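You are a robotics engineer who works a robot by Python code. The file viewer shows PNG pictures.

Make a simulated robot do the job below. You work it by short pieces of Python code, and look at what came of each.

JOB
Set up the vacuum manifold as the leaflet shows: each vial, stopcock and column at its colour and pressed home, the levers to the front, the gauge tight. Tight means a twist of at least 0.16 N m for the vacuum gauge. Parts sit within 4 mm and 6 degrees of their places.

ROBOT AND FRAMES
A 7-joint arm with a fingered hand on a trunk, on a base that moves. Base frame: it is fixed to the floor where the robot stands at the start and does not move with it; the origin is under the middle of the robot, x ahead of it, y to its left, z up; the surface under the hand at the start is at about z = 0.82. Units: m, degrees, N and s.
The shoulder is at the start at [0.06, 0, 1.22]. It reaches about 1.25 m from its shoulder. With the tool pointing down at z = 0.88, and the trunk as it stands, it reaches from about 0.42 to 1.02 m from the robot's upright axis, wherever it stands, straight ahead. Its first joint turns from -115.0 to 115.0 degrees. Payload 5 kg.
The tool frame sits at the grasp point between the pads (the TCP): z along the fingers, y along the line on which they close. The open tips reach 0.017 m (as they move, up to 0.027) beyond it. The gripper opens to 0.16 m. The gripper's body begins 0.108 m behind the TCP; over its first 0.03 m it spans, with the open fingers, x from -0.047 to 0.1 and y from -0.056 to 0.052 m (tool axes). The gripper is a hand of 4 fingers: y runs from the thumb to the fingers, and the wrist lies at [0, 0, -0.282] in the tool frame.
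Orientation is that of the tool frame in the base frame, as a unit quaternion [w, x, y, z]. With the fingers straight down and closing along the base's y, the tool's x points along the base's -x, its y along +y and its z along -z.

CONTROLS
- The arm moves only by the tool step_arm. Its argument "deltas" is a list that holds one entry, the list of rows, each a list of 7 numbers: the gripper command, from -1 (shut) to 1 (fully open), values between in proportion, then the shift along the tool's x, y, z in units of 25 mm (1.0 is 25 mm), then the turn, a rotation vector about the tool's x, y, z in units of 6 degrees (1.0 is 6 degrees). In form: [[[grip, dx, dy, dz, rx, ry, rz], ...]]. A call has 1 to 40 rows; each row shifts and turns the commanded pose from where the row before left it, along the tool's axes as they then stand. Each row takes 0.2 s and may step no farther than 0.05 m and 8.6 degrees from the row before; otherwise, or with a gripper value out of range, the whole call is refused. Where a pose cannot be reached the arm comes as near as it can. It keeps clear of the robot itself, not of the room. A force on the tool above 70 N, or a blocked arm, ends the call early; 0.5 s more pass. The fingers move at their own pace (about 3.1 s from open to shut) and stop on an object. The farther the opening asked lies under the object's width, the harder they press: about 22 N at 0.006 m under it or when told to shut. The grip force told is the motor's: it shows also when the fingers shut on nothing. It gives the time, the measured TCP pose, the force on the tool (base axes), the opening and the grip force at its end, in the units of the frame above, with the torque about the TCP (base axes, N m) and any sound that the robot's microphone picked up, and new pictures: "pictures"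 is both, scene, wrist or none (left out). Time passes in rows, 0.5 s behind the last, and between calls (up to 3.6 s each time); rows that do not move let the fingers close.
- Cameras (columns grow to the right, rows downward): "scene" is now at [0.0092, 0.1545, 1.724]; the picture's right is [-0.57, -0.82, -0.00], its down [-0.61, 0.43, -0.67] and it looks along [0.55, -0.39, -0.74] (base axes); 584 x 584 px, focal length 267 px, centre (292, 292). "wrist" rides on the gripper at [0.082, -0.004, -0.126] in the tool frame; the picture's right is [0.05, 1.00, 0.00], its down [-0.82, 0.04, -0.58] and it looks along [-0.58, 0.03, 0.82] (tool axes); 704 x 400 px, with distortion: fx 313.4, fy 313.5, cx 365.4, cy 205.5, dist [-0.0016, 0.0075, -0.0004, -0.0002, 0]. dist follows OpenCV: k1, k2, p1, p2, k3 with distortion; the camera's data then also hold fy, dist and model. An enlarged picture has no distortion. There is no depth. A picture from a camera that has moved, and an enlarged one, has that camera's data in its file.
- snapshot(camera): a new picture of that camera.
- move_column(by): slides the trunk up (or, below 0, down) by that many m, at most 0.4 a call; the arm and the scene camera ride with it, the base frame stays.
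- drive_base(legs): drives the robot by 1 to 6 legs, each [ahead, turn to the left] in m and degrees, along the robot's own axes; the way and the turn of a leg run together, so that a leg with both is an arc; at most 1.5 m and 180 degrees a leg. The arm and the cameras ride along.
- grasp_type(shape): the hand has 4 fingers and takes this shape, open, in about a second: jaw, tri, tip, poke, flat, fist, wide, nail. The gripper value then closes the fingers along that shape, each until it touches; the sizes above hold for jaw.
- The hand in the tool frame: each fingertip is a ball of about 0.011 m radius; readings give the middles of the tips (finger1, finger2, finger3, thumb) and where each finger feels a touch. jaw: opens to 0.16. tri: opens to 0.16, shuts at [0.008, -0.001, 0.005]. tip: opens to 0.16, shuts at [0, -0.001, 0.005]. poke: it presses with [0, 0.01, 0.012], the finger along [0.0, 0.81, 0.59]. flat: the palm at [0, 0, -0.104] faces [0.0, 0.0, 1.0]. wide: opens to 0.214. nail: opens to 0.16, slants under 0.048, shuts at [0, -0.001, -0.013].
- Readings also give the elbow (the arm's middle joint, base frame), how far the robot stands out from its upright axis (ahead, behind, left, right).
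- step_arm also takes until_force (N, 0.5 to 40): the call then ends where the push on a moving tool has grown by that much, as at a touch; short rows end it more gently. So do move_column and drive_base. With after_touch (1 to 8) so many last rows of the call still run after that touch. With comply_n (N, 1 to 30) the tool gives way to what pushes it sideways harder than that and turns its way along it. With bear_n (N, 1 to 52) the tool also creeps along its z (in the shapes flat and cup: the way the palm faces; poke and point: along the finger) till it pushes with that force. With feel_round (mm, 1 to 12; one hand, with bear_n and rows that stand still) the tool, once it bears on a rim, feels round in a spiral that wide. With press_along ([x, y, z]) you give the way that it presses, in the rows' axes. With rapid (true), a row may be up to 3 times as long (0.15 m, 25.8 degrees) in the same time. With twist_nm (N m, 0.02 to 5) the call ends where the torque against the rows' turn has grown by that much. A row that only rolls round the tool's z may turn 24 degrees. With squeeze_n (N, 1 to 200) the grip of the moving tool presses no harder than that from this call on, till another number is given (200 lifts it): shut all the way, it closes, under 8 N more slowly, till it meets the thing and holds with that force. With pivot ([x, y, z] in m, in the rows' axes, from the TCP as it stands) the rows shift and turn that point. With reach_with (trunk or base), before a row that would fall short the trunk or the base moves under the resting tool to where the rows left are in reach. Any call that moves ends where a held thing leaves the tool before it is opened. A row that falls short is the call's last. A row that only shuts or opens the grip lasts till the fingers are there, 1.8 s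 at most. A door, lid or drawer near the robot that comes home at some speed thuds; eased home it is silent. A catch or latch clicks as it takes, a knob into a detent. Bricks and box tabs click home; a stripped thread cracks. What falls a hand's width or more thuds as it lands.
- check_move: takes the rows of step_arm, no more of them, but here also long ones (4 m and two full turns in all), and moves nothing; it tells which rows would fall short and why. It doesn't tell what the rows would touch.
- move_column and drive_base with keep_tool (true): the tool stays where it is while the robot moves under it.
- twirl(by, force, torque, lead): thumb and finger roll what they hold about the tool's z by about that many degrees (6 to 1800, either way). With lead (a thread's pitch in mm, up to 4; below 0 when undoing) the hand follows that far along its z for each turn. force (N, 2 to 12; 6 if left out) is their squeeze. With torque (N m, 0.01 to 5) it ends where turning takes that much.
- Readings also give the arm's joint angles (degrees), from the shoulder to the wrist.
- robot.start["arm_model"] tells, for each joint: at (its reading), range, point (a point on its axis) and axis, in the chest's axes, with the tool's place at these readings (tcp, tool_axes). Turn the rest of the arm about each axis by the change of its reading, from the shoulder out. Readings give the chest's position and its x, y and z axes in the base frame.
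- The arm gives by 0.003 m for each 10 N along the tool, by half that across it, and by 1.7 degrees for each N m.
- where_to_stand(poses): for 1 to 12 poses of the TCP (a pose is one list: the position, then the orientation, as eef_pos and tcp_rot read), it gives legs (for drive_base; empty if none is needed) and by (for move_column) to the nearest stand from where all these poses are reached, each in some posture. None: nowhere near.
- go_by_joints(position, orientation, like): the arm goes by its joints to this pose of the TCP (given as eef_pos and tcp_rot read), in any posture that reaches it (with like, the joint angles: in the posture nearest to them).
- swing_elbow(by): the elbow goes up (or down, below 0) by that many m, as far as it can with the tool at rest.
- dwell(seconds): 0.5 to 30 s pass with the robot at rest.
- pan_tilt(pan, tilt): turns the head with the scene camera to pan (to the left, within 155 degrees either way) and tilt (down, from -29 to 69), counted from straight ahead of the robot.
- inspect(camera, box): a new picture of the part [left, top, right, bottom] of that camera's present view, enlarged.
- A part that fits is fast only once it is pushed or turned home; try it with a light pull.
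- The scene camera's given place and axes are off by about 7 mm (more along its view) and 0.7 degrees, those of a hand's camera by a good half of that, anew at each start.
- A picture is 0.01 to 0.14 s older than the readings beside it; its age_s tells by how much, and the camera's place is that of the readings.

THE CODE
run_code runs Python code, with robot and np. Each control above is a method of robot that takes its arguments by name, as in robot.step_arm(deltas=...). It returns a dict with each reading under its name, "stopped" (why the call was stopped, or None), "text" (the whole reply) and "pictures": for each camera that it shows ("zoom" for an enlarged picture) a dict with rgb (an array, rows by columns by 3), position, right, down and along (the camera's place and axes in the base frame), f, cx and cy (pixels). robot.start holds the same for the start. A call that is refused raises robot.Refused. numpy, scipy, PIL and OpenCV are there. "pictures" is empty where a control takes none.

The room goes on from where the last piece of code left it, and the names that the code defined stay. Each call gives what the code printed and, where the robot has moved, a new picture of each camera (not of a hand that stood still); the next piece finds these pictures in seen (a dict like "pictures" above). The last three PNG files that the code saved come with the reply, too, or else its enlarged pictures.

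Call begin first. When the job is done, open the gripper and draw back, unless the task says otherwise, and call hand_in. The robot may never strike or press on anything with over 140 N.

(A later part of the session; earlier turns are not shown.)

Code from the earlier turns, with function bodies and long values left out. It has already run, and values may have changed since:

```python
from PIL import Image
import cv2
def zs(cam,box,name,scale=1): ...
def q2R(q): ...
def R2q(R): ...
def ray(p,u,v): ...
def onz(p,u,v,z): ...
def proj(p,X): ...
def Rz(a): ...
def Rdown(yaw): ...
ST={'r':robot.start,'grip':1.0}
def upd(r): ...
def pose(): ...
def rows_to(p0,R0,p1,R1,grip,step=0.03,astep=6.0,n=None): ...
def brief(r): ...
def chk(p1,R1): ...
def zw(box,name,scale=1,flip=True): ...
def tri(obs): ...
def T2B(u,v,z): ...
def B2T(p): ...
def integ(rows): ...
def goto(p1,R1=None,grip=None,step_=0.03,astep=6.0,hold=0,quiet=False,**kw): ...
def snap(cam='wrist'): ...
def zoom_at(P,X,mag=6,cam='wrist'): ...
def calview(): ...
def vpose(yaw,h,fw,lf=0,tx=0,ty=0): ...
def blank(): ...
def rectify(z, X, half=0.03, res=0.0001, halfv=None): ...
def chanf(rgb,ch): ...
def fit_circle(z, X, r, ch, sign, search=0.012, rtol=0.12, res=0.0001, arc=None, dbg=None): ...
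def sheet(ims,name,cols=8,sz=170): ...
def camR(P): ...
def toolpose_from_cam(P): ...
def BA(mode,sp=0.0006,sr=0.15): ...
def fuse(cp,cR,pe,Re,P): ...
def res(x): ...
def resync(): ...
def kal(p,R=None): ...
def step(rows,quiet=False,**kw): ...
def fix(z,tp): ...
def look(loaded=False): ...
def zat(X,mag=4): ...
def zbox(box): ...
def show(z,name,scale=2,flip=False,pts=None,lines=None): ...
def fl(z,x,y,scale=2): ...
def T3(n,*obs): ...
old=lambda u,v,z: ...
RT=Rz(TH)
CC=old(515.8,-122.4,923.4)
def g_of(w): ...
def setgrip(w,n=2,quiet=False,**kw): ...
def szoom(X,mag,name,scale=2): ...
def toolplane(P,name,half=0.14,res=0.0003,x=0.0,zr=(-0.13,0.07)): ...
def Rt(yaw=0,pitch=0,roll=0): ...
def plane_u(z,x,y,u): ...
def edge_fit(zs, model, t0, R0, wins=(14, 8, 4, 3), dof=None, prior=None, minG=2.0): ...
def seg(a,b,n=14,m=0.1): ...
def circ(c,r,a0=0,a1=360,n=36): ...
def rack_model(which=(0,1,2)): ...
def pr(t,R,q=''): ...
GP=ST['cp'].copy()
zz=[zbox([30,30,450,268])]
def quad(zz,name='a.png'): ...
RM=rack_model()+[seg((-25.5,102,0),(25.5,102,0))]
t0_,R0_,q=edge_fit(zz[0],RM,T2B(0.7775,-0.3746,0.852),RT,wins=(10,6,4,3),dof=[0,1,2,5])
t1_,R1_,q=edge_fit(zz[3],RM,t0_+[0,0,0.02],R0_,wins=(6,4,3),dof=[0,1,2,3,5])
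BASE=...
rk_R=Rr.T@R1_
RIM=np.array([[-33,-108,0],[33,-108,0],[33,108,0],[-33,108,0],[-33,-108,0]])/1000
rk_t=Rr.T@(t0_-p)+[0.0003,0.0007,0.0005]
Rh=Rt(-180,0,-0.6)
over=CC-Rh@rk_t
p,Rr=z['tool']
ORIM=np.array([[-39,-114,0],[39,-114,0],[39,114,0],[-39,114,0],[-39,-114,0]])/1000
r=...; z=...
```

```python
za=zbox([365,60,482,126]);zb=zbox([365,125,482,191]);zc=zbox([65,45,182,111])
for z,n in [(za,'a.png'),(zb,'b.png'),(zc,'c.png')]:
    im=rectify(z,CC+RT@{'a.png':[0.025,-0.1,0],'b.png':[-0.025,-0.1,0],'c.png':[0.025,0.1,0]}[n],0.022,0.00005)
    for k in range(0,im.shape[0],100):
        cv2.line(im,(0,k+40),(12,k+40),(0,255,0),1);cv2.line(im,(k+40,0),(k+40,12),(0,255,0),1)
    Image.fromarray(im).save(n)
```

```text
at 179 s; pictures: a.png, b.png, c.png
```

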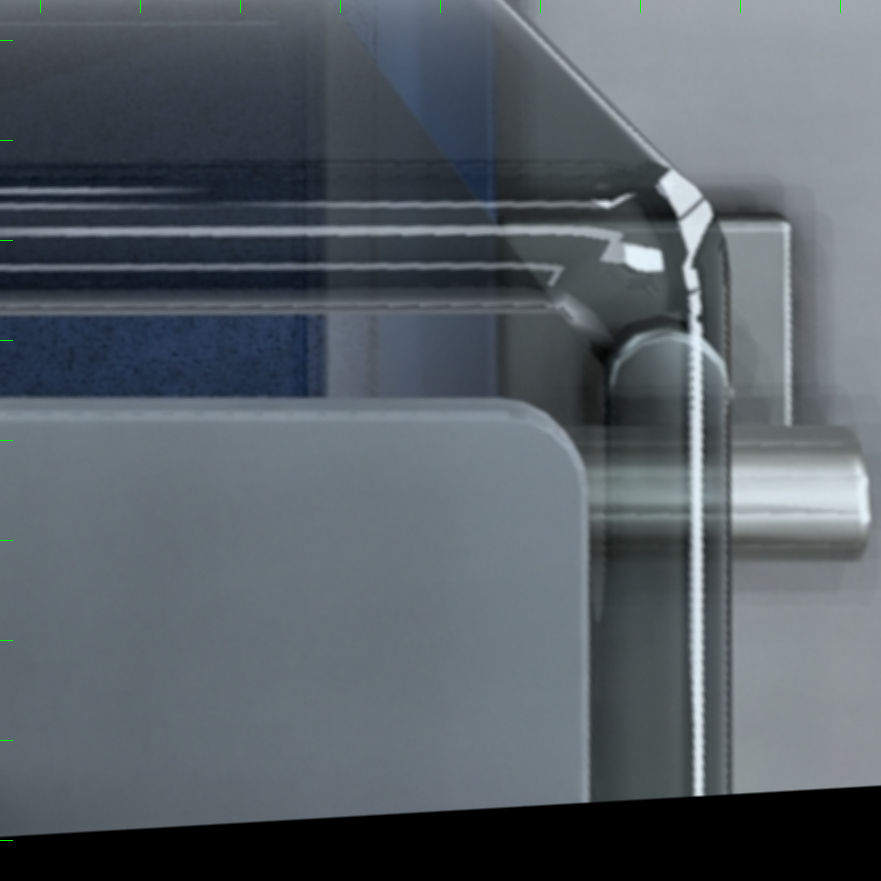

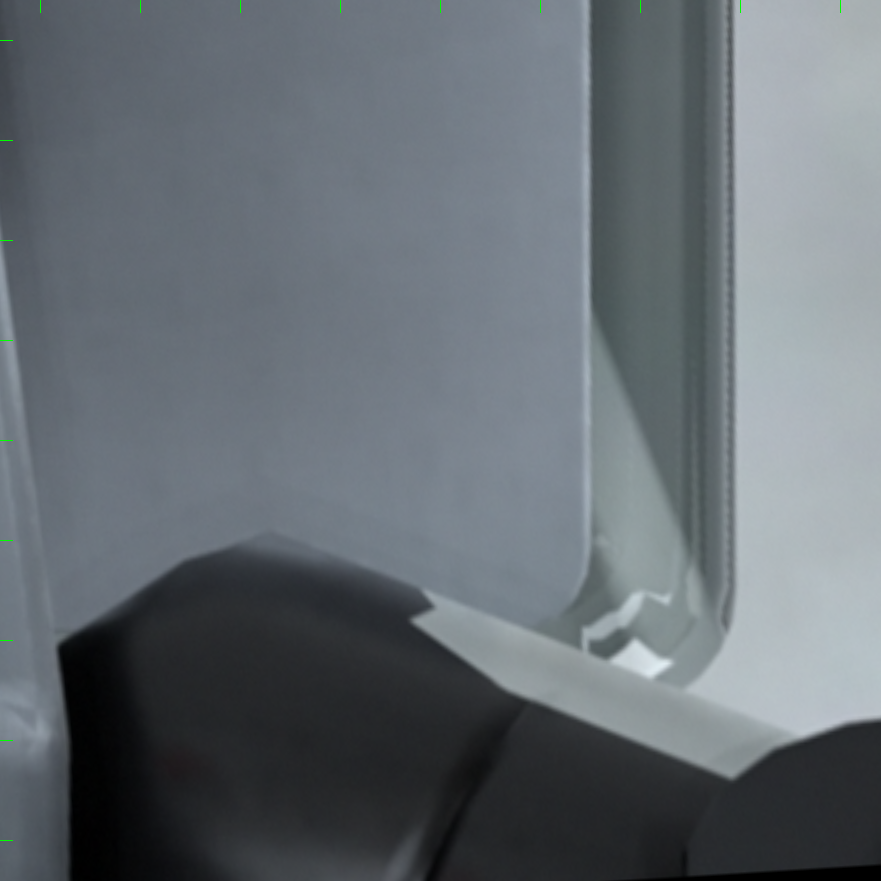

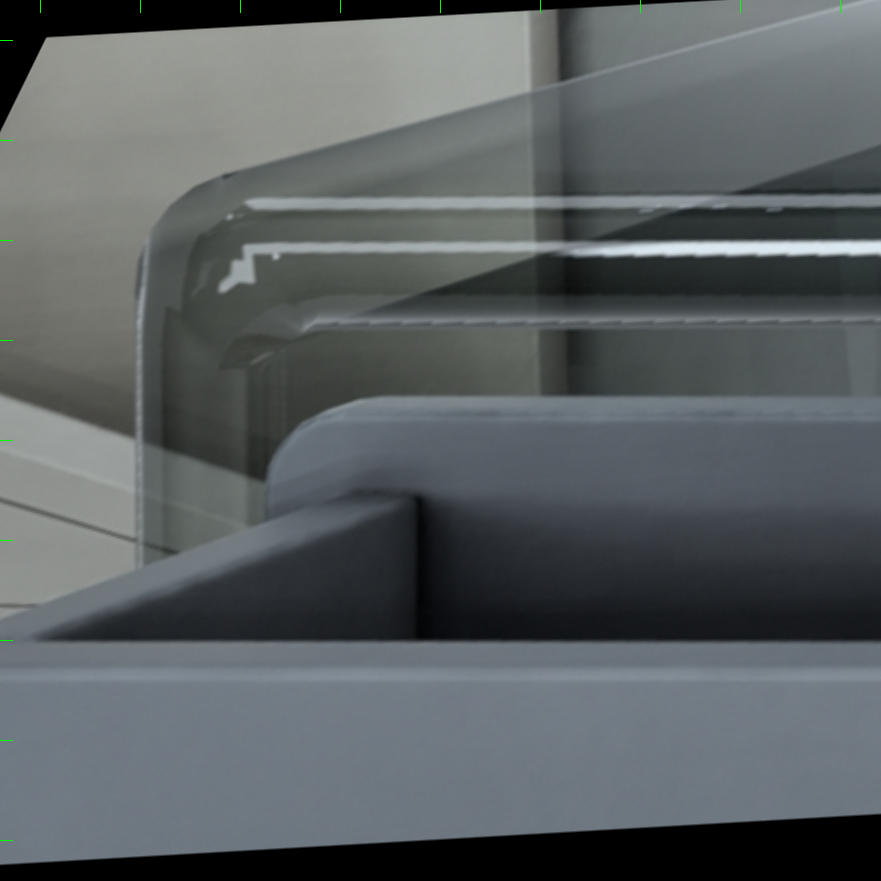

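```python
def rel(du=0,dv=0,dz=0,step_=0.002,**kw):
    return goto(ST['cp']+RT@np.array([du,dv,dz])/1000,step_=step_,**kw)
rel(dz=4,quiet=True);rel(2.1,0.5,0,quiet=True)
r=rel(dz=-12,hold=3,until_force=2.5)
look(True);z=zbox([30,20,450,258]);show(z,'a.png',2,True)
if not r['stopped'] and abs(r['mean force'][2]+0.9)<0.8:
    r=rel(dz=(0.935-ST['cp'][2])*1000,step_=0.004,hold=3,until_force=2.5)
    look(True);z=zbox([30,20,600,342]);show(z,'b.png',2,True)
```

```text
t=182.5 p=[ 0.4452 -0.3248  0.9952] rpy=[ -0.68  -0.09 165.07] F=[0.4, -0.5, -0.7] T=[-0.01, 0.02, 0.0] open=0.0115 ff=22.0 stop=None {'mean force': [-0.14, -0.18, -0.88], 'touch': [None, [0.0, 0.0072, 0.0048], None, [0.0004, -0.0067, 0.0027]], "joints allow a turn about the tool's z of": [170.0, -300.0]}
t=186.3 p=[ 0.4462 -0.3242  0.9336] rpy=[ -0.68  -0.09 165.07] F=[-0.3, 0.8, -0.9] T=[-0.04, -0.01, 0.0] open=0.0115 ff=22.1 stop=None {'mean force': [0.0, -0.18, -0.69], 'touch': [None, [0.0, 0.0073, 0.0047], None, [-0.0003, -0.007, 0.0032]], "joints allow a turn about the tool's z of": [170.0, -300.0]}
at 186 s; pictures: scene, wrist, a.png, b.png
```

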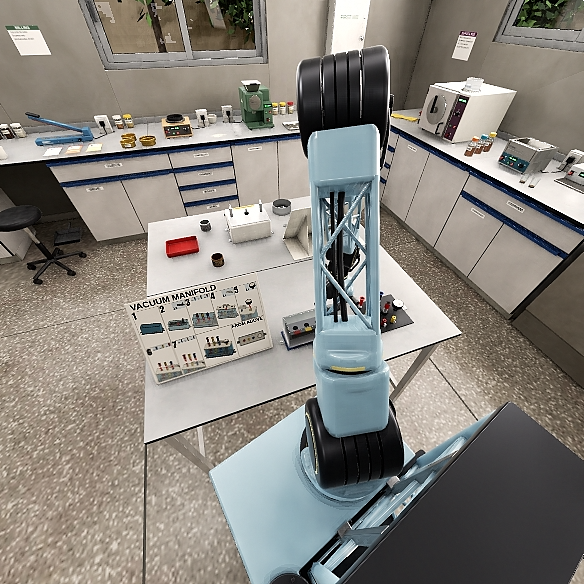

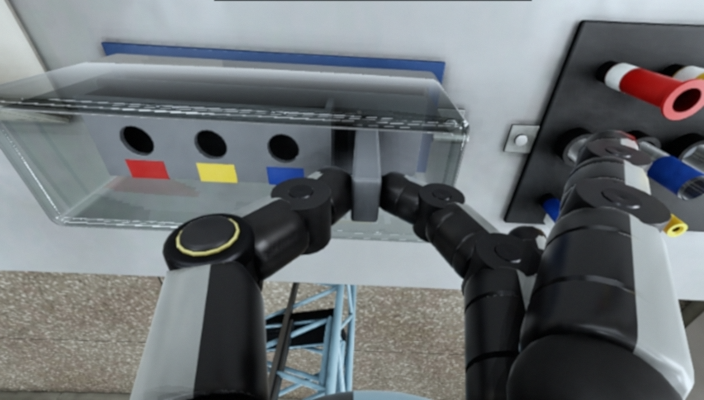

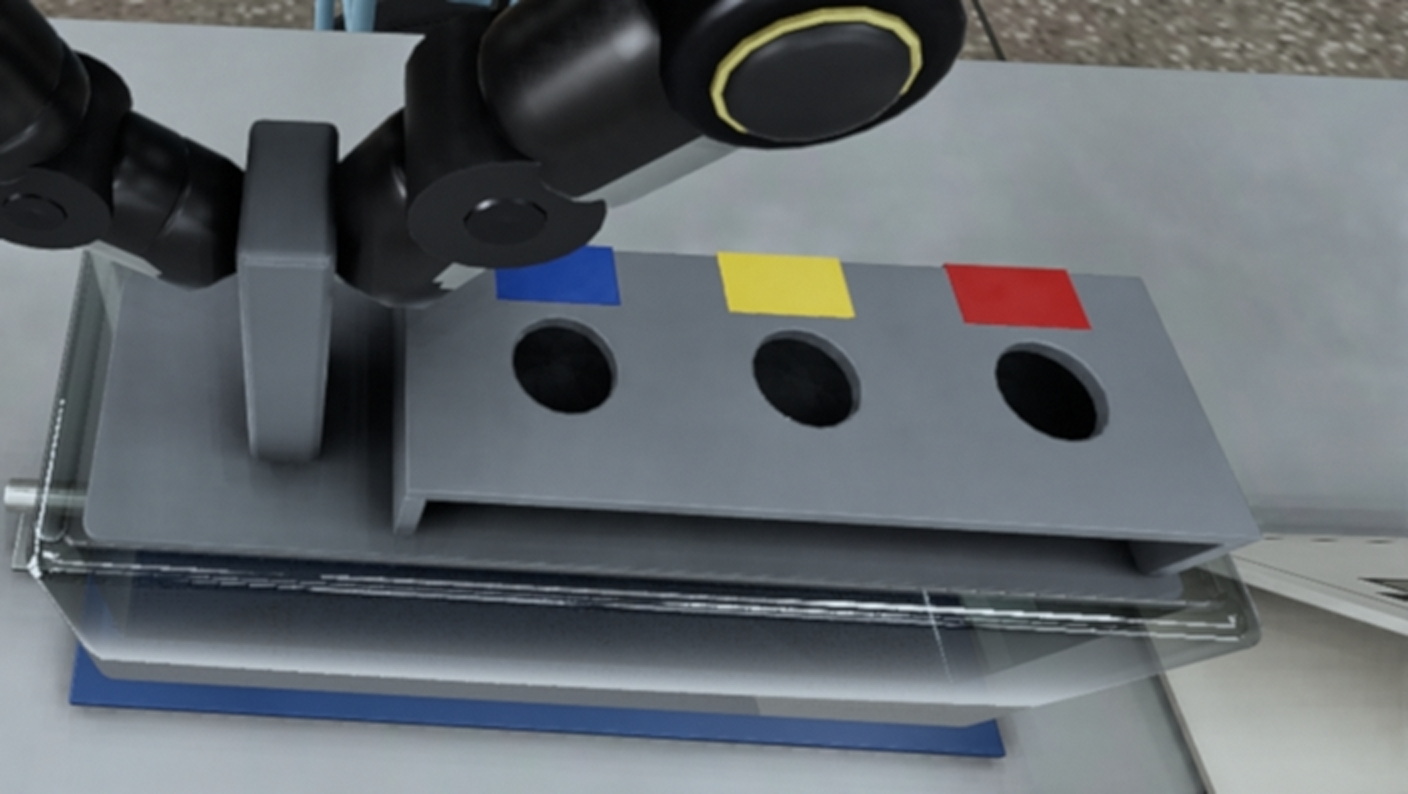

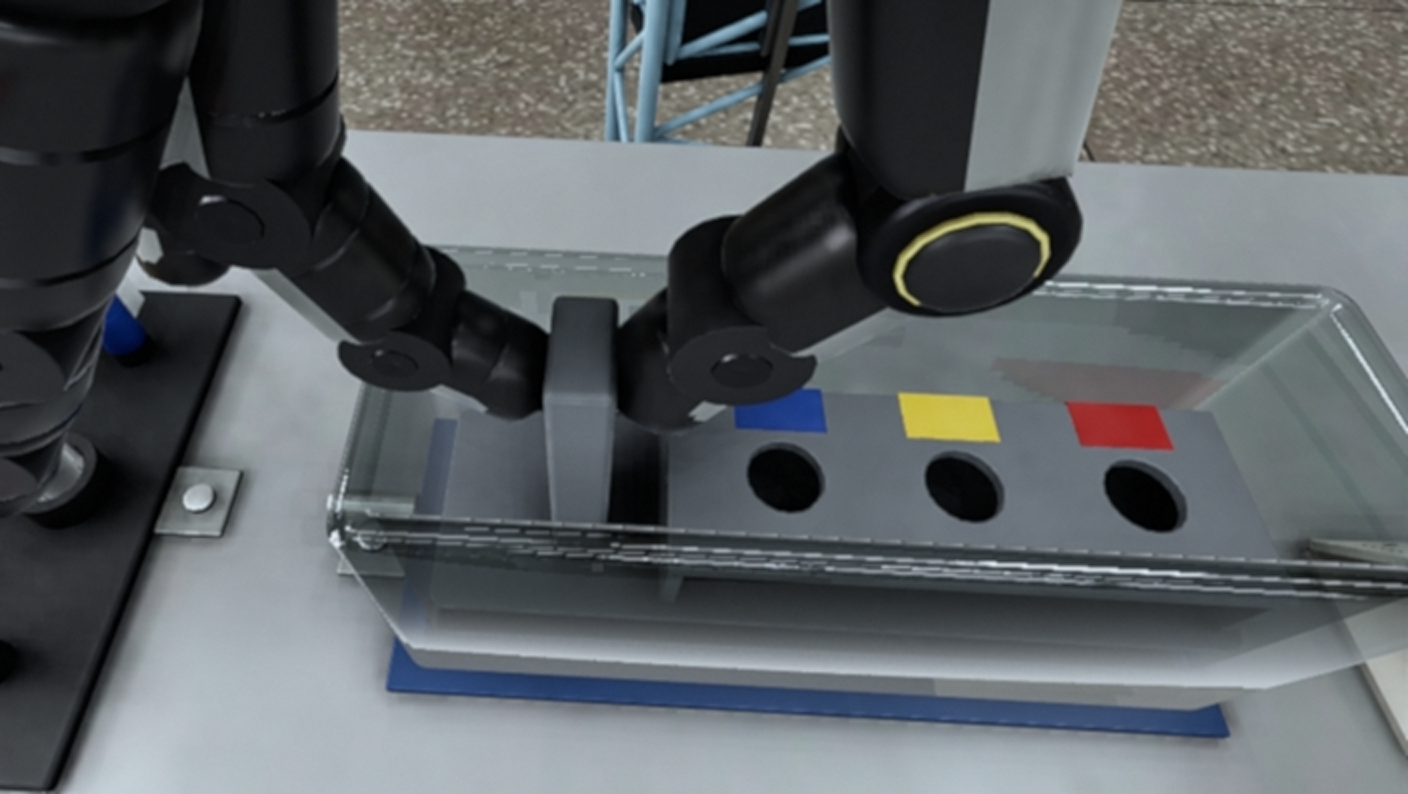

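```python
r=rel(dz=-28,step_=0.0015,hold=2,until_force=2.0)
print(r['fingertips'])
look(True);z=zbox([30,20,600,342]);show(z,'b.png',2,True)
r=upd(robot.dwell(seconds=1.5));brief(r)
```

```text
t=188.4 p=[ 0.4449 -0.325   0.9245] rpy=[ -0.57  -0.07 165.07] F=[1.0, 0.7, 0.1] T=[-0.11, 0.01, -0.02] open=0.0115 ff=22.1 stop=stopped in row 8: the force on the tool changed by as much as was asked; the commanded pose now lies on the row's line, as far along as the tool got {'touch': [None, [0.0, 0.0072, 0.0056], None, [0.0, -0.0065, 0.0029]], "joints allow a turn about the tool's z of": [170.0, -300.0], 'stopped in row 8': "the force on the tool changed by as much as was asked; the commanded pose now lies on the row's line, as far along as the tool got"}
[[0.0296, 0.1078, -0.0007], [-0.0001, 0.0142, 0.0046], [-0.0302, 0.0939, 0.0049], [-0.0002, -0.0173, 0.0031]]
t=189.9 p=[ 0.4449 -0.325   0.9245] rpy=[ -0.57  -0.07 165.07] F=[0.6, 0.5, 0.8] T=[-0.11, 0.03, 0.0] open=0.0115 ff=21.7 stop=None {'mean force': [0.32, 0.59, 0.17], 'touch': [None, [-0.0001, 0.0069, 0.0054], None, [-0.0002, -0.0072, 0.0031]]}
at 190 s; pictures: scene, wrist, b.png
```

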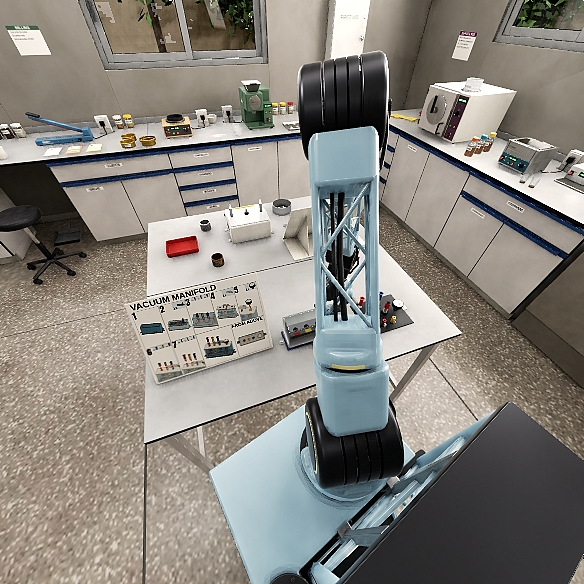

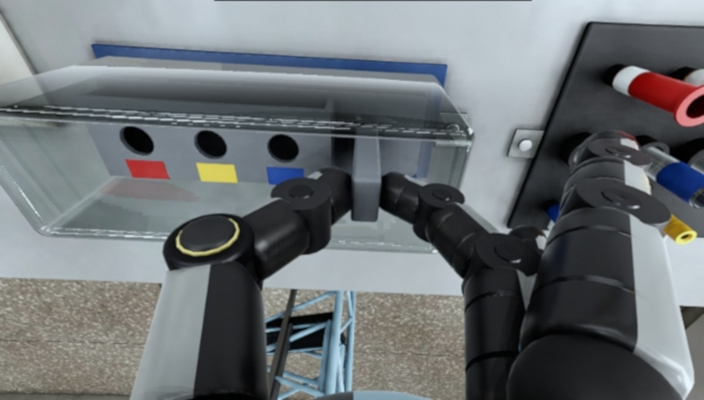

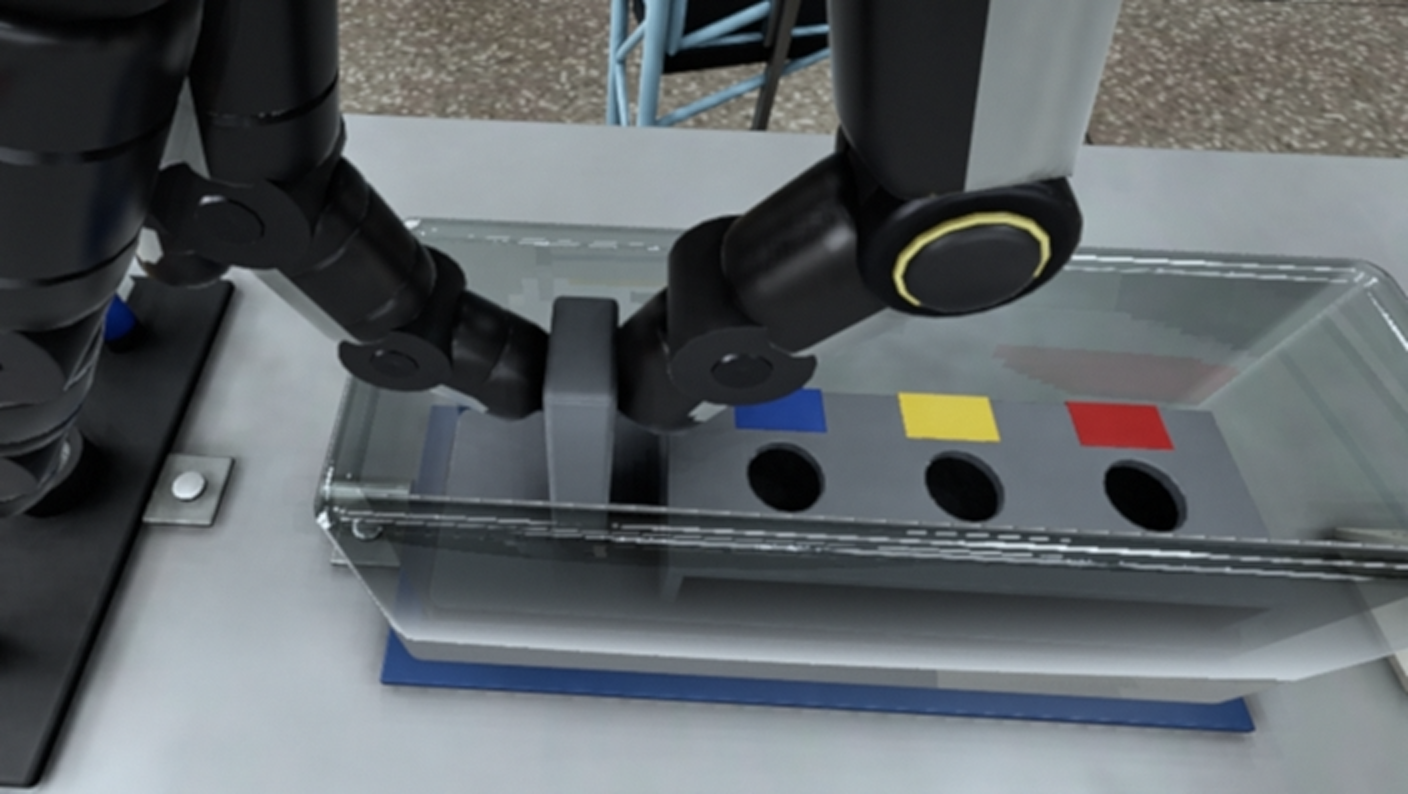

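```python
rel(dz=1,quiet=True)
r=goto(ST['cp']+RT@[0,0.0042,0],Rt(-180,0,1.9),step_=0.001,astep=0.6,hold=3)
r=rel(dz=-12,step_=0.001,hold=2,until_force=1.8)
r=upd(robot.dwell(seconds=1.5));brief(r)
look(True);z=zbox([30,20,600,342]);show(z,'b.png',2,True)
```

```text
t=192.0 p=[ 0.4461 -0.3217  0.9259] rpy=[  1.74  -0.01 165.17] F=[0.2, 0.2, -0.5] T=[-0.06, 0.01, 0.01] open=0.0114 ff=22.0 stop=None {'mean force': [-0.17, 0.06, -0.85], 'touch': [None, [-0.0003, 0.0064, 0.0059], None, [0.0005, -0.0071, 0.0033]], "joints allow a turn about the tool's z of": [170.0, -300.0]}
t=194.4 p=[ 0.4472 -0.3203  0.919 ] rpy=[  1.85   0.01 165.17] F=[-0.1, -0.1, 0.5] T=[-0.12, 0.06, 0.02] open=0.0114 ff=22.3 stop=stopped in row 9: the force on the tool changed by as much as was asked; the commanded pose now lies on the row's line, as far along as the tool got {'touch': [None, [-0.0002, 0.0068, 0.0054], None, [0.0001, -0.007, 0.0025]], "joints allow a turn about the tool's z of": [170.0, -300.0], 'stopped in row 9': "the force on the tool changed by as much as was asked; the commanded pose now lies on the row's line, as far along as the tool got"}
t=195.9 p=[ 0.4472 -0.3203  0.919 ] rpy=[  1.85   0.01 165.17] F=[-0.9, 0.5, 0.8] T=[-0.09, 0.08, 0.03] open=0.0114 ff=22.3 stop=None {'mean force': [0.07, 0.36, 0.52], 'touch': [None, [-0.0003, 0.007, 0.0049], None, [0.0002, -0.0067, 0.0032]]}
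at 196 s; pictures: scene, wrist, b.png
```

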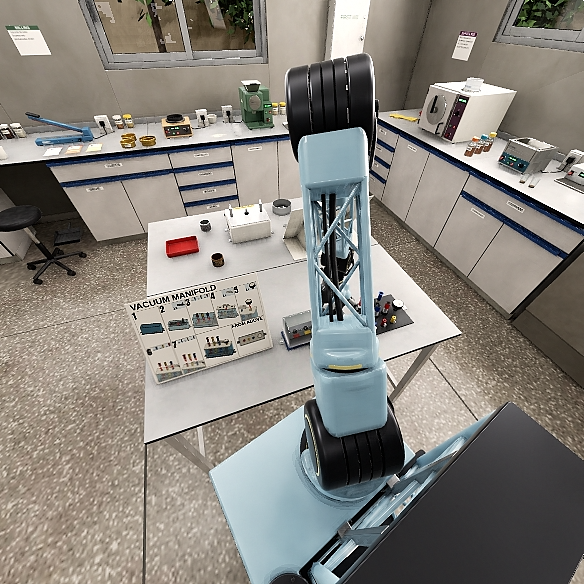

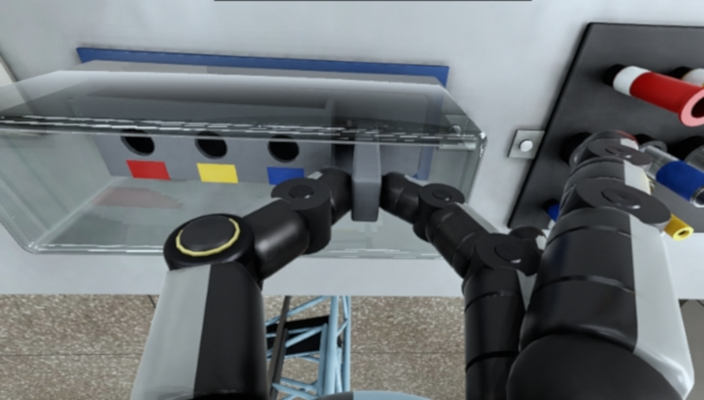

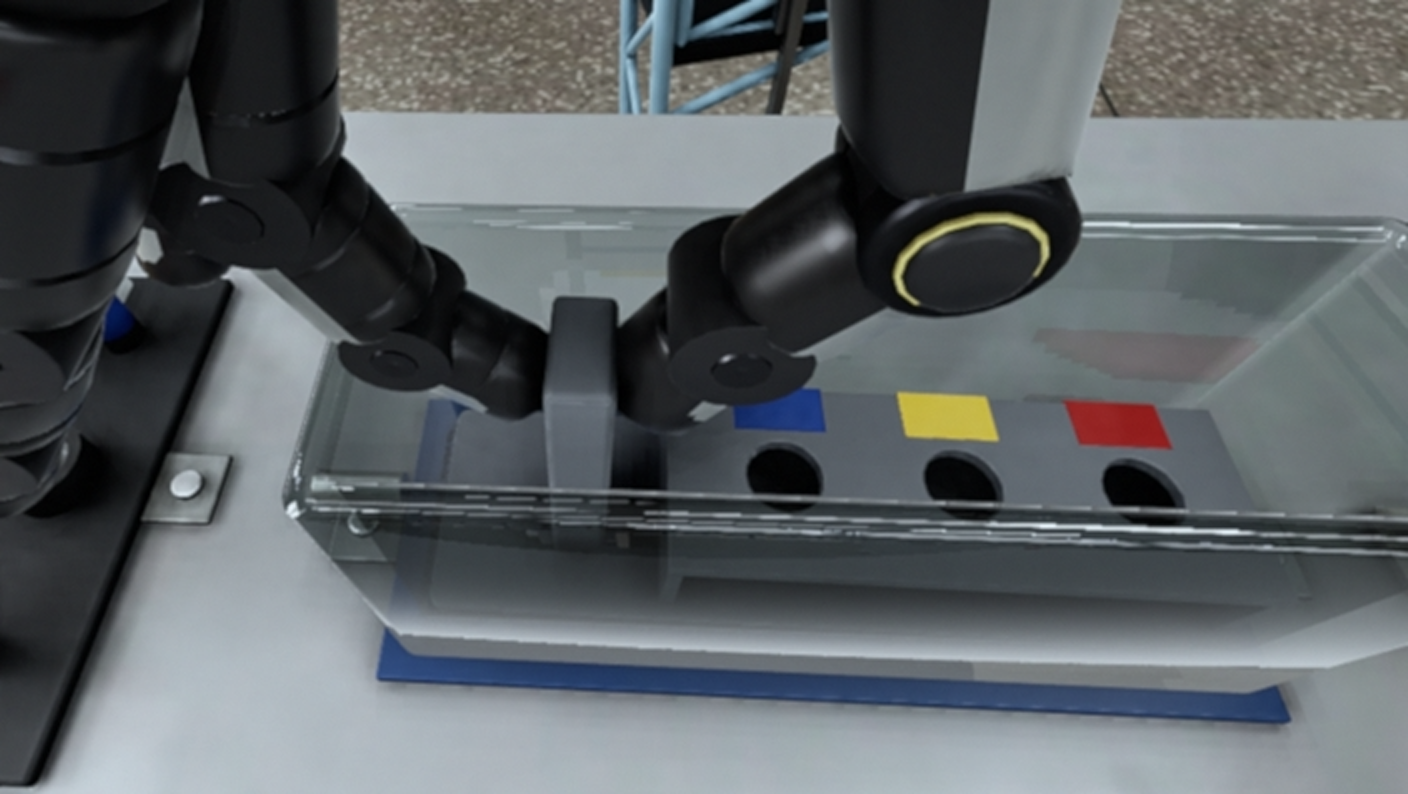

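```python
rel(dz=1.0,dv=0.7,quiet=True)
for sq in [6,3,1]:
    r=step([[-1,0,0,0,0,0,0]]*8,squeeze_n=sq,quiet=True);print(sq,r['opening'],r['finger_force'],r['mean force'],r['wrist_torque'])
look(True);z=zbox([30,20,600,342]);show(z,'a.png',1,True)
r=step([[g_of(0.016),0,0,0,0,0,0]]*5);print(r['fingertips'])
look(True);z=zbox([30,20,600,342]);show(z,'b.png',2,True)
```

```text
6 0.0104 6.1 [0.15, -0.33, -0.43] [-0.09, 0.06, -0.05]
3 0.0104 3.0 [0.15, -0.38, -0.21] [-0.07, -0.01, 0.0]
1 0.0111 0.8 [0.1, -0.32, 0.53] [-0.02, 0.01, -0.01]
t=203.4 p=[ 0.4453 -0.3199  0.9219] rpy=[  1.74  -0.01 165.17] F=[1.3, 2.5, 1.3] T=[-0.06, -0.01, 0.0] open=0.0151 ff=0.0 stop=None {'mean force': [0.39, 1.17, 1.11], 'touch': [None, [0.0001, 0.0447, -0.0031], None, None], "joints allow a turn about the tool's z of": [170.0, -300.0]}
[[0.0306, 0.1185, -0.0094], [-0.0002, 0.018, 0.0057], [-0.0303, 0.1187, -0.011], [-0.0004, -0.0212, 0.0038]]
at 203 s; pictures: scene, wrist, a.png, b.png
```

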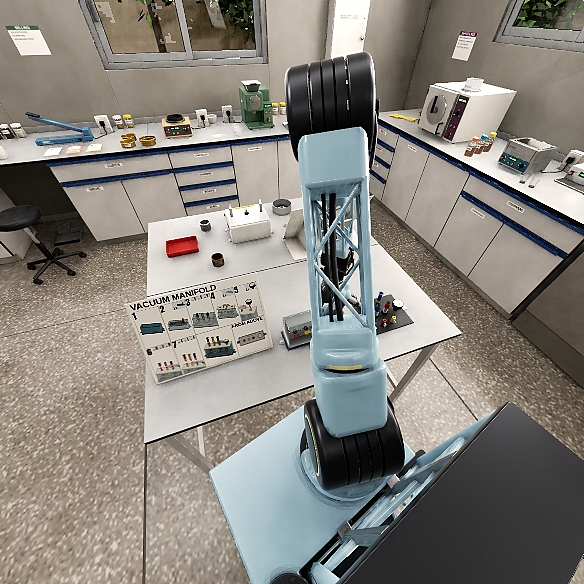

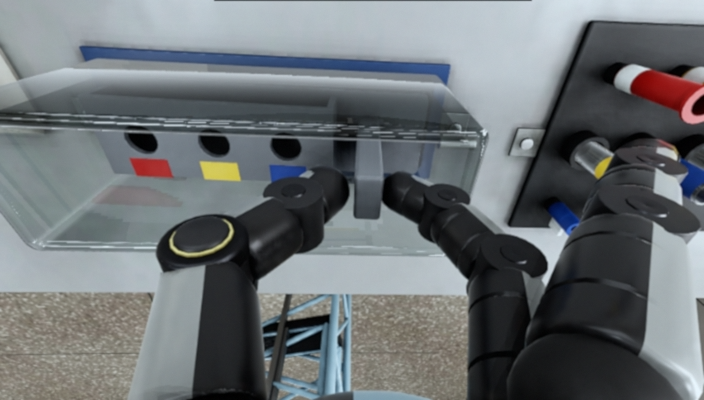

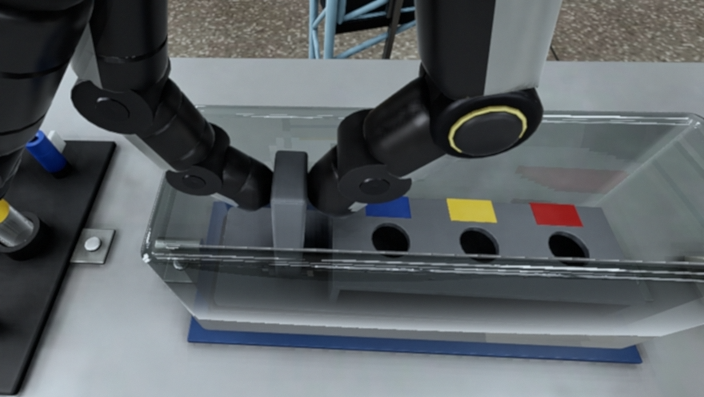

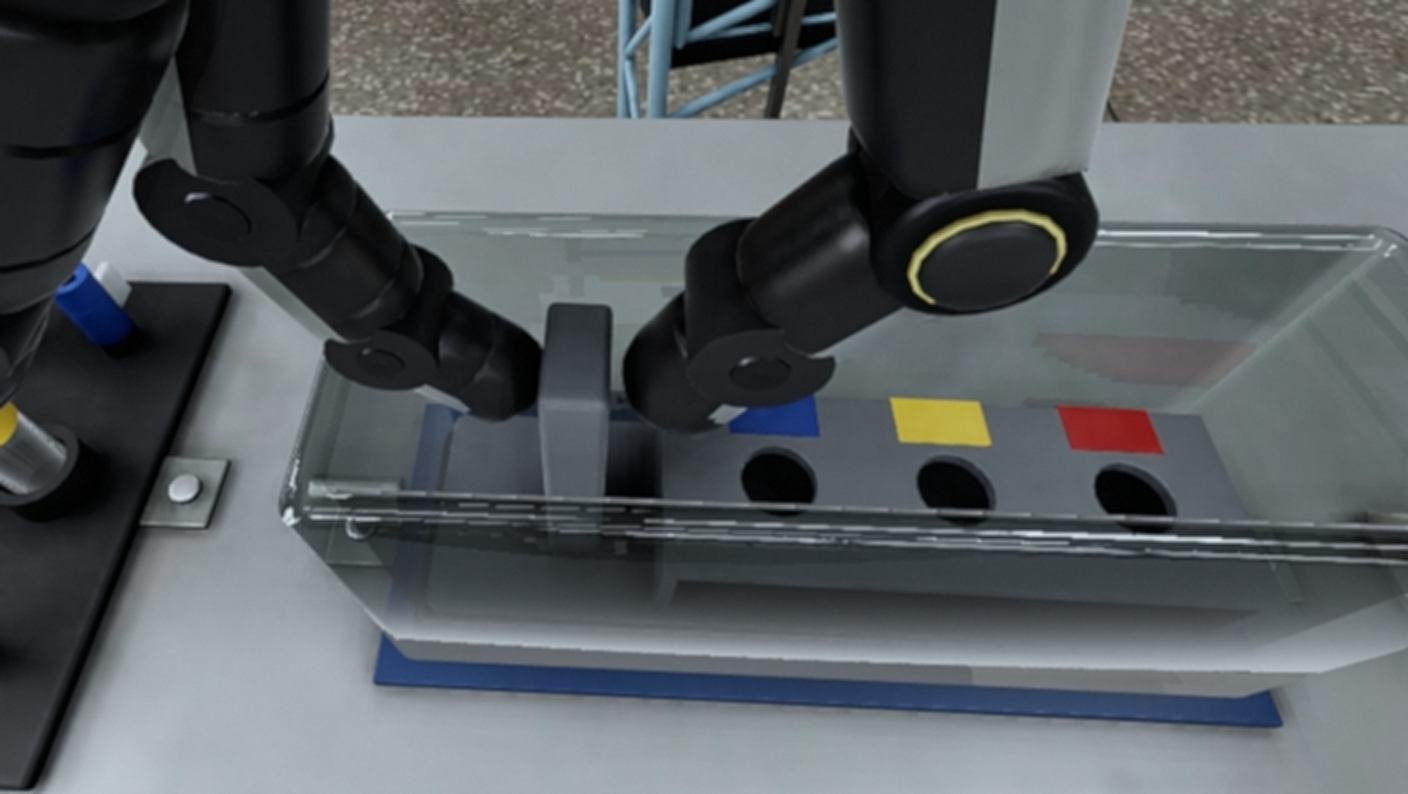

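```python
rel(dz=3,quiet=True);r=rel(dz=5,dv=-1.0,quiet=True);print(r.get('touch'),r['force'])
r=rel(dz=30,step_=0.006)
goto(T2B(0.50,-0.14,1.03),Rt(-180,0,0),quiet=True,hold=2)
look();zk1=zat(CC+[0,0,-0.04],2.0);show(zk1,'a.png',2,True)
goto(T2B(0.50,-0.16,1.05),Rt(-90),quiet=True)
r=goto(T2B(0.535,-0.13,1.02),Rt(0,12,0),hold=3)
look();zk2=zat(CC+[0,0,-0.04],1.8);show(zk2,'b.png',2,True)
```

```text
None [-0.6, -0.4, 0.0]
t=206.7 p=[ 0.4455 -0.3205  0.9576] rpy=[  1.73  -0.   165.05] F=[-1.2, -0.2, 0.3] T=[-0.05, 0.01, -0.03] open=0.0156 ff=0.0 stop=None {"joints allow a turn about the tool's z of": [170.0, -300.0]}
t=215.7 p=[ 0.4829 -0.2626  1.0194] rpy=[ -0.04  11.92 -14.8 ] F=[-0.6, 0.3, -0.2] T=[-0.01, -0.02, 0.02] open=0.0156 ff=0.0 stop=None {'mean force': [0.26, 0.05, 0.03], "joints allow a turn about the tool's z of": [340.0, -130.0]}
at 216 s; pictures: scene, wrist, a.png, b.png
```

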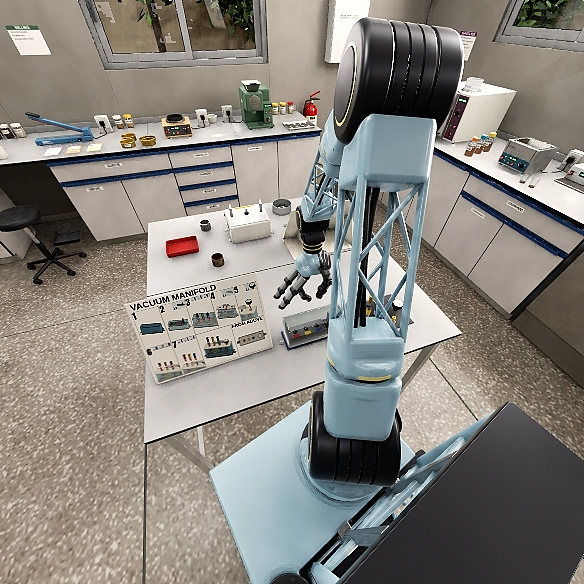

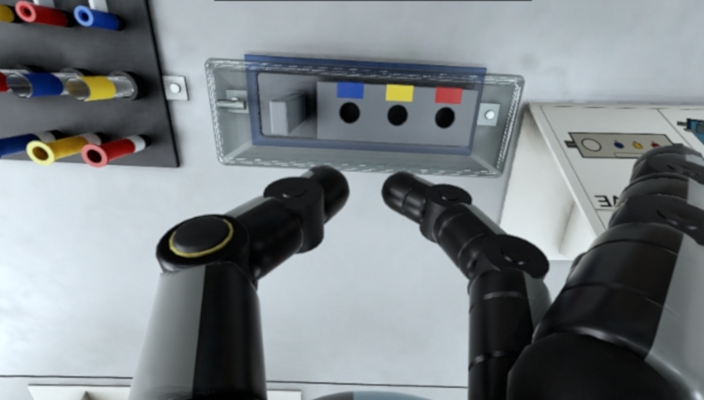

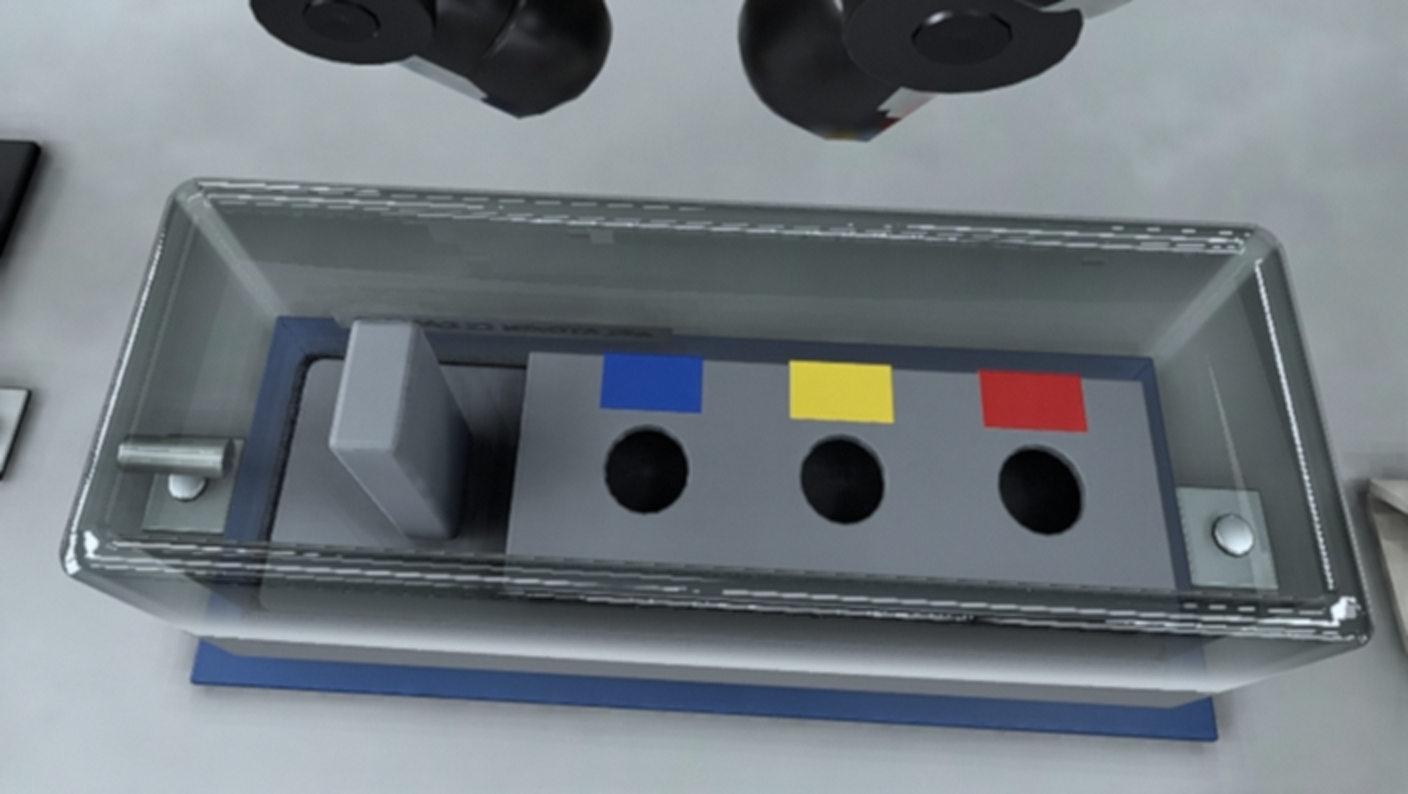

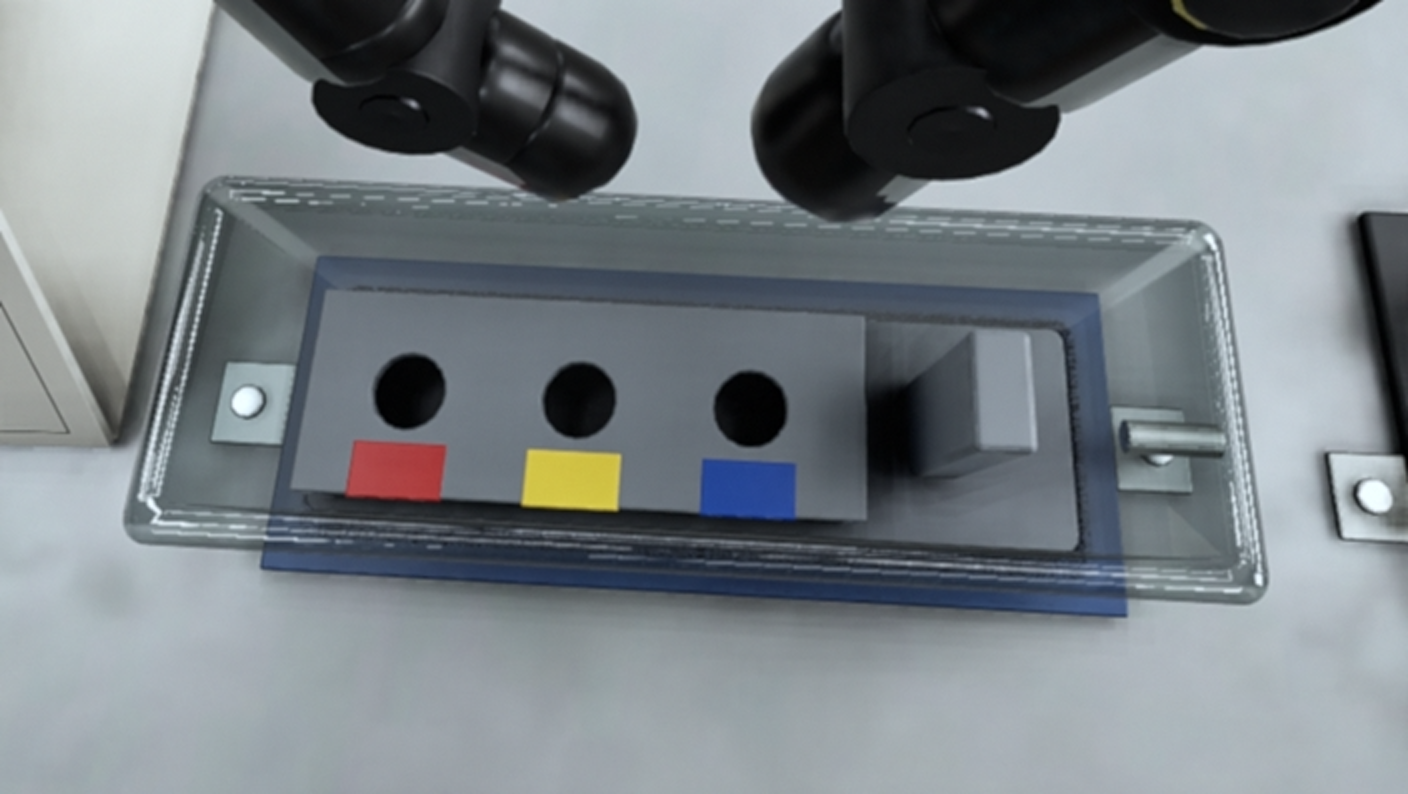

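```python
H={}
for n,a,b in [('r',(1042,490),(409,391)),('y',(842,479),(580,400)),('b',(646,469),(751,408))]:
    H[n]=T3('hole '+n,(zk1,*a),(zk2,*b))
T3('post',(zk1,375,383),(zk2,1004,391))
T3('redTL',(zk1,1087,432),(zk2,354,440));T3('blueTR',(zk1,600,408),(zk2,795,464))
pc=[T3('plate FR',(zk1,277,317),(zk2,1126,615)),T3('plate FL',(zk1,1152,358),(zk2,261,567)),T3('plate BR',(zk1,192,681),(zk2,1098,295)),T3('plate BL',(zk1,1217,738),(zk2,317,257))]
print('plate centre',B2T(np.mean(pc,0))*1000,'old CC',B2T(CC)*1000)
T3('bolt L',(zk1,1233,534),(zk2,247,400))
T3('rim BL',(zk1,1381,648),(zk2,211,175));T3('rim BR',(zk1,54,576),(zk2,1220,223));T3('rim FR',(zk1,179,177),(zk2,1273,603));T3('rim FL',(zk1,1277,228),(zk2,117,543));
```

```text
hole r [513.5 -54.  859.4] [0.05, 0.05]
hole y [ 513.5 -100.   859.6] [0.04, 0.04]
hole b [ 513.7 -145.4  860.1] [0.1, 0.1]
post [ 513.5 -198.3  914.6] [0.02, 0.02]
redTL [500.2 -42.1 860.8] [0.13, 0.13]
blueTR [ 500.3 -157.3  860. ] [0.12, 0.12]
plate FR [ 468.4 -253.2  820.2] [0.46, 0.46]
plate FL [467.9  -9.6 821.4] [0.06, 0.06]
plate BR [ 558.3 -253.5  818.7] [0.03, 0.03]
plate BL [557.5  -8.9 820.3] [0.25, 0.25]
plate centre [ 513.0059 -131.294   820.1629] old CC [ 513.3552 -132.2795  923.4   ]
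bolt L [512.8   2.9 823.2] [0.24, 0.24]
rim BL [551.7 -16.5 921.9] [0.78, 0.78]
rim BR [ 552.1 -247.4  920.6] [0.09, 0.09]
rim FR [ 474.4 -246.9  921.7] [0.29, 0.29]
rim FL [473.2 -14.5 919.3] [0.08, 0.08]
at 216 s; pictures: none, as the robot has not moved
```

```python
def hand_caps(w,idle):
    # w: opening (mm); idle 0..1 (0 = lowered as when holding, 1 = spread); returns points (mm, tool frame) and radii
    f=w/2+9.8;t=-(w/2+12)
    caps=[((0,f,5.7),(0,f+21.5,-13),11,11),((0,f+21.5,-13),(0,f*0.55+47,-50),11,12.5),((0,f*0.55+47,-50),(0,33,-110),12.5,13),
          ((0,t,4.2),(0,t-12.5,-16),11.5,12.5),((0,t-12.5,-16),(0,t*0.55-47,-50),12.5,14),((0,t*0.55-47,-50),(0,-33,-110),14,14)]
    for s in idle:
        a=np.radians(28.5+s*15.5);tip=(33+130.5*np.sin(a),-110+130.5*np.cos(a))
        for x in (30,-30): caps.append(((x,tip[0],tip[1]),(x,33,-110),11,13.5))
    P=[];Rr=[]
    for a,b,r0,r1 in caps:
        n=int(np.linalg.norm(np.subtract(a,b))/3)+2;s=np.linspace(0,1,n)
        P.append(np.array(a)+s[:,None]*np.subtract(b,a));Rr.append(r0+s*(r1-r0))
    return np.vstack(P),np.concatenate(Rr)
def dbox(P,lo,hi): 
    q=np.maximum(np.array(lo)-P,P-np.array(hi));return np.linalg.norm(np.maximum(q,0),axis=-1)+np.minimum(q.max(-1),0)
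def dcyl(P,c,r,z0,z1):
    a=np.hypot(P[...,0]-c[0],P[...,1]-c[1])-r;b=np.maximum(z0-P[...,2],P[...,2]-z1)
    return np.hypot(np.maximum(a,0),np.maximum(b,0))+np.minimum(np.maximum(a,b),0)
def dleaf(P): # table mm coordinates
    zt=820+(P[...,0]-490)*(252/160.)
    return np.maximum(36-P[...,1],np.maximum((P[...,2]-zt)*0.535,P[...,2]-1075))
cu,cv=513.3,-131.8
def chamber_d(P,vials=()):
    d=[dbox(P,(cu+31.5,cv-114.5,820),(cu+38,cv+114.5,923)),dbox(P,(cu-38,cv-114.5,820),(cu-31.5,cv+114.5,923)),dbox(P,(cu-38,cv+108,820),(cu+38,cv+114.5,923)),dbox(P,(cu-38,cv-114.5,820),(cu+38,cv-108,923)),dbox(P,(cu-13,-204.5,820),(cu+13,-191.5,917.5)),dleaf(P)]
    for v in vials: d.append(dcyl(P,(cu,v),9,830,902))
    return np.min(d,0)
HV=dict(r=-55.3,y=-100.3,b=-145.3)
def Rtab(yaw,pitch,roll): return RT.T@Rt(yaw,pitch,roll)
def minh(c,R,HP,vials,cl=1.0):
    P,Rr=HP;Pw=P@R.T+[cu,HV[c],0]-R@[0,-1,5]   # pinch point on the hole's axis, at height 0
    hs=np.arange(945,895,-1.0)
    d=(chamber_d(Pw[None]+hs[:,None,None]*np.array([0,0,1.]),vials)-Rr).min(1)
    bad=np.nonzero(d<cl)[0]
    return hs[bad[0]]+1 if len(bad) else hs[-1]
HPa=hand_caps(22,[0,0.33,0.66,1]);HPb=hand_caps(22,[0])
for c,vials in [('r',()),('y',(HV['r'],HV['b'])),('b',())]:
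    for nm,HP in [('swing',HPa),('noswing',HPb)]:
        res_=[]
        for yaw in range(-180,180,6):
            for pitch in (-20,-10,0,10,20):
                res_.append((minh(c,Rtab(yaw,pitch,0),HP,vials),abs(pitch),yaw,pitch))
        res_.sort();print(c,nm,[(int(a),y,p) for a,_,y,p in res_[:8]],'| pitch0',[(int(a),y) for a,_,y,p in res_ if p==0][:8])
```

```text
r swing [(924, 42, -10), (924, 48, 10), (925, -132, 0), (925, 42, 0), (925, 48, 0), (925, 132, 0), (925, -138, -20), (925, 42, -20)] | pitch0 [(925, -132), (925, 42), (925, 48), (925, 132), (927, -126), (927, 36), (927, 54), (927, 126)]
r noswing [(924, 42, -10), (924, 48, 10), (925, -132, 0), (925, 42, 0), (925, 48, 0), (925, 132, 0), (925, -138, -20), (925, 42, -20)] | pitch0 [(925, -132), (925, 42), (925, 48), (925, 132), (927, -126), (927, 36), (927, 54), (927, 126)]
y swing [(909, -18, 20), (909, 18, -20), (912, -18, 10), (912, 18, -10), (913, -24, 10), (913, 24, -10), (915, -18, 0), (915, 18, 0)] | pitch0 [(915, -18), (915, 18), (916, -24), (916, 24), (919, -30), (919, 30), (924, -12), (924, 0)]
y noswing [(909, -18, 20), (909, 18, -20), (912, -18, 10), (912, 18, -10), (913, -24, 10), (913, 24, -10), (915, -18, 0), (915, 18, 0)] | pitch0 [(915, -18), (915, 18), (916, -24), (916, 24), (919, -30), (919, 30), (924, -12), (924, 0)]
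b swing [(912, -18, 20), (912, 18, -20), (915, -24, 20), (915, 24, -20), (916, -24, 10), (916, 24, -10), (917, -18, 10), (917, 18, -10)] | pitch0 [(922, -24), (922, -18), (922, 18), (922, 24), (925, -132), (925, -48), (925, 48), (925, 132)]
b noswing [(899, -24, 0), (899, 24, 0), (899, -18, -10), (899, 18, 10), (901, -18, 0), (901, 18, 0), (904, -18, 10), (904, 18, -10)] | pitch0 [(899, -24), (899, 24), (901, -18), (901, 18), (925, -132), (925, -48), (925, 48), (925, 132)]
at 216 s; pictures: none, as the robot has not moved
```

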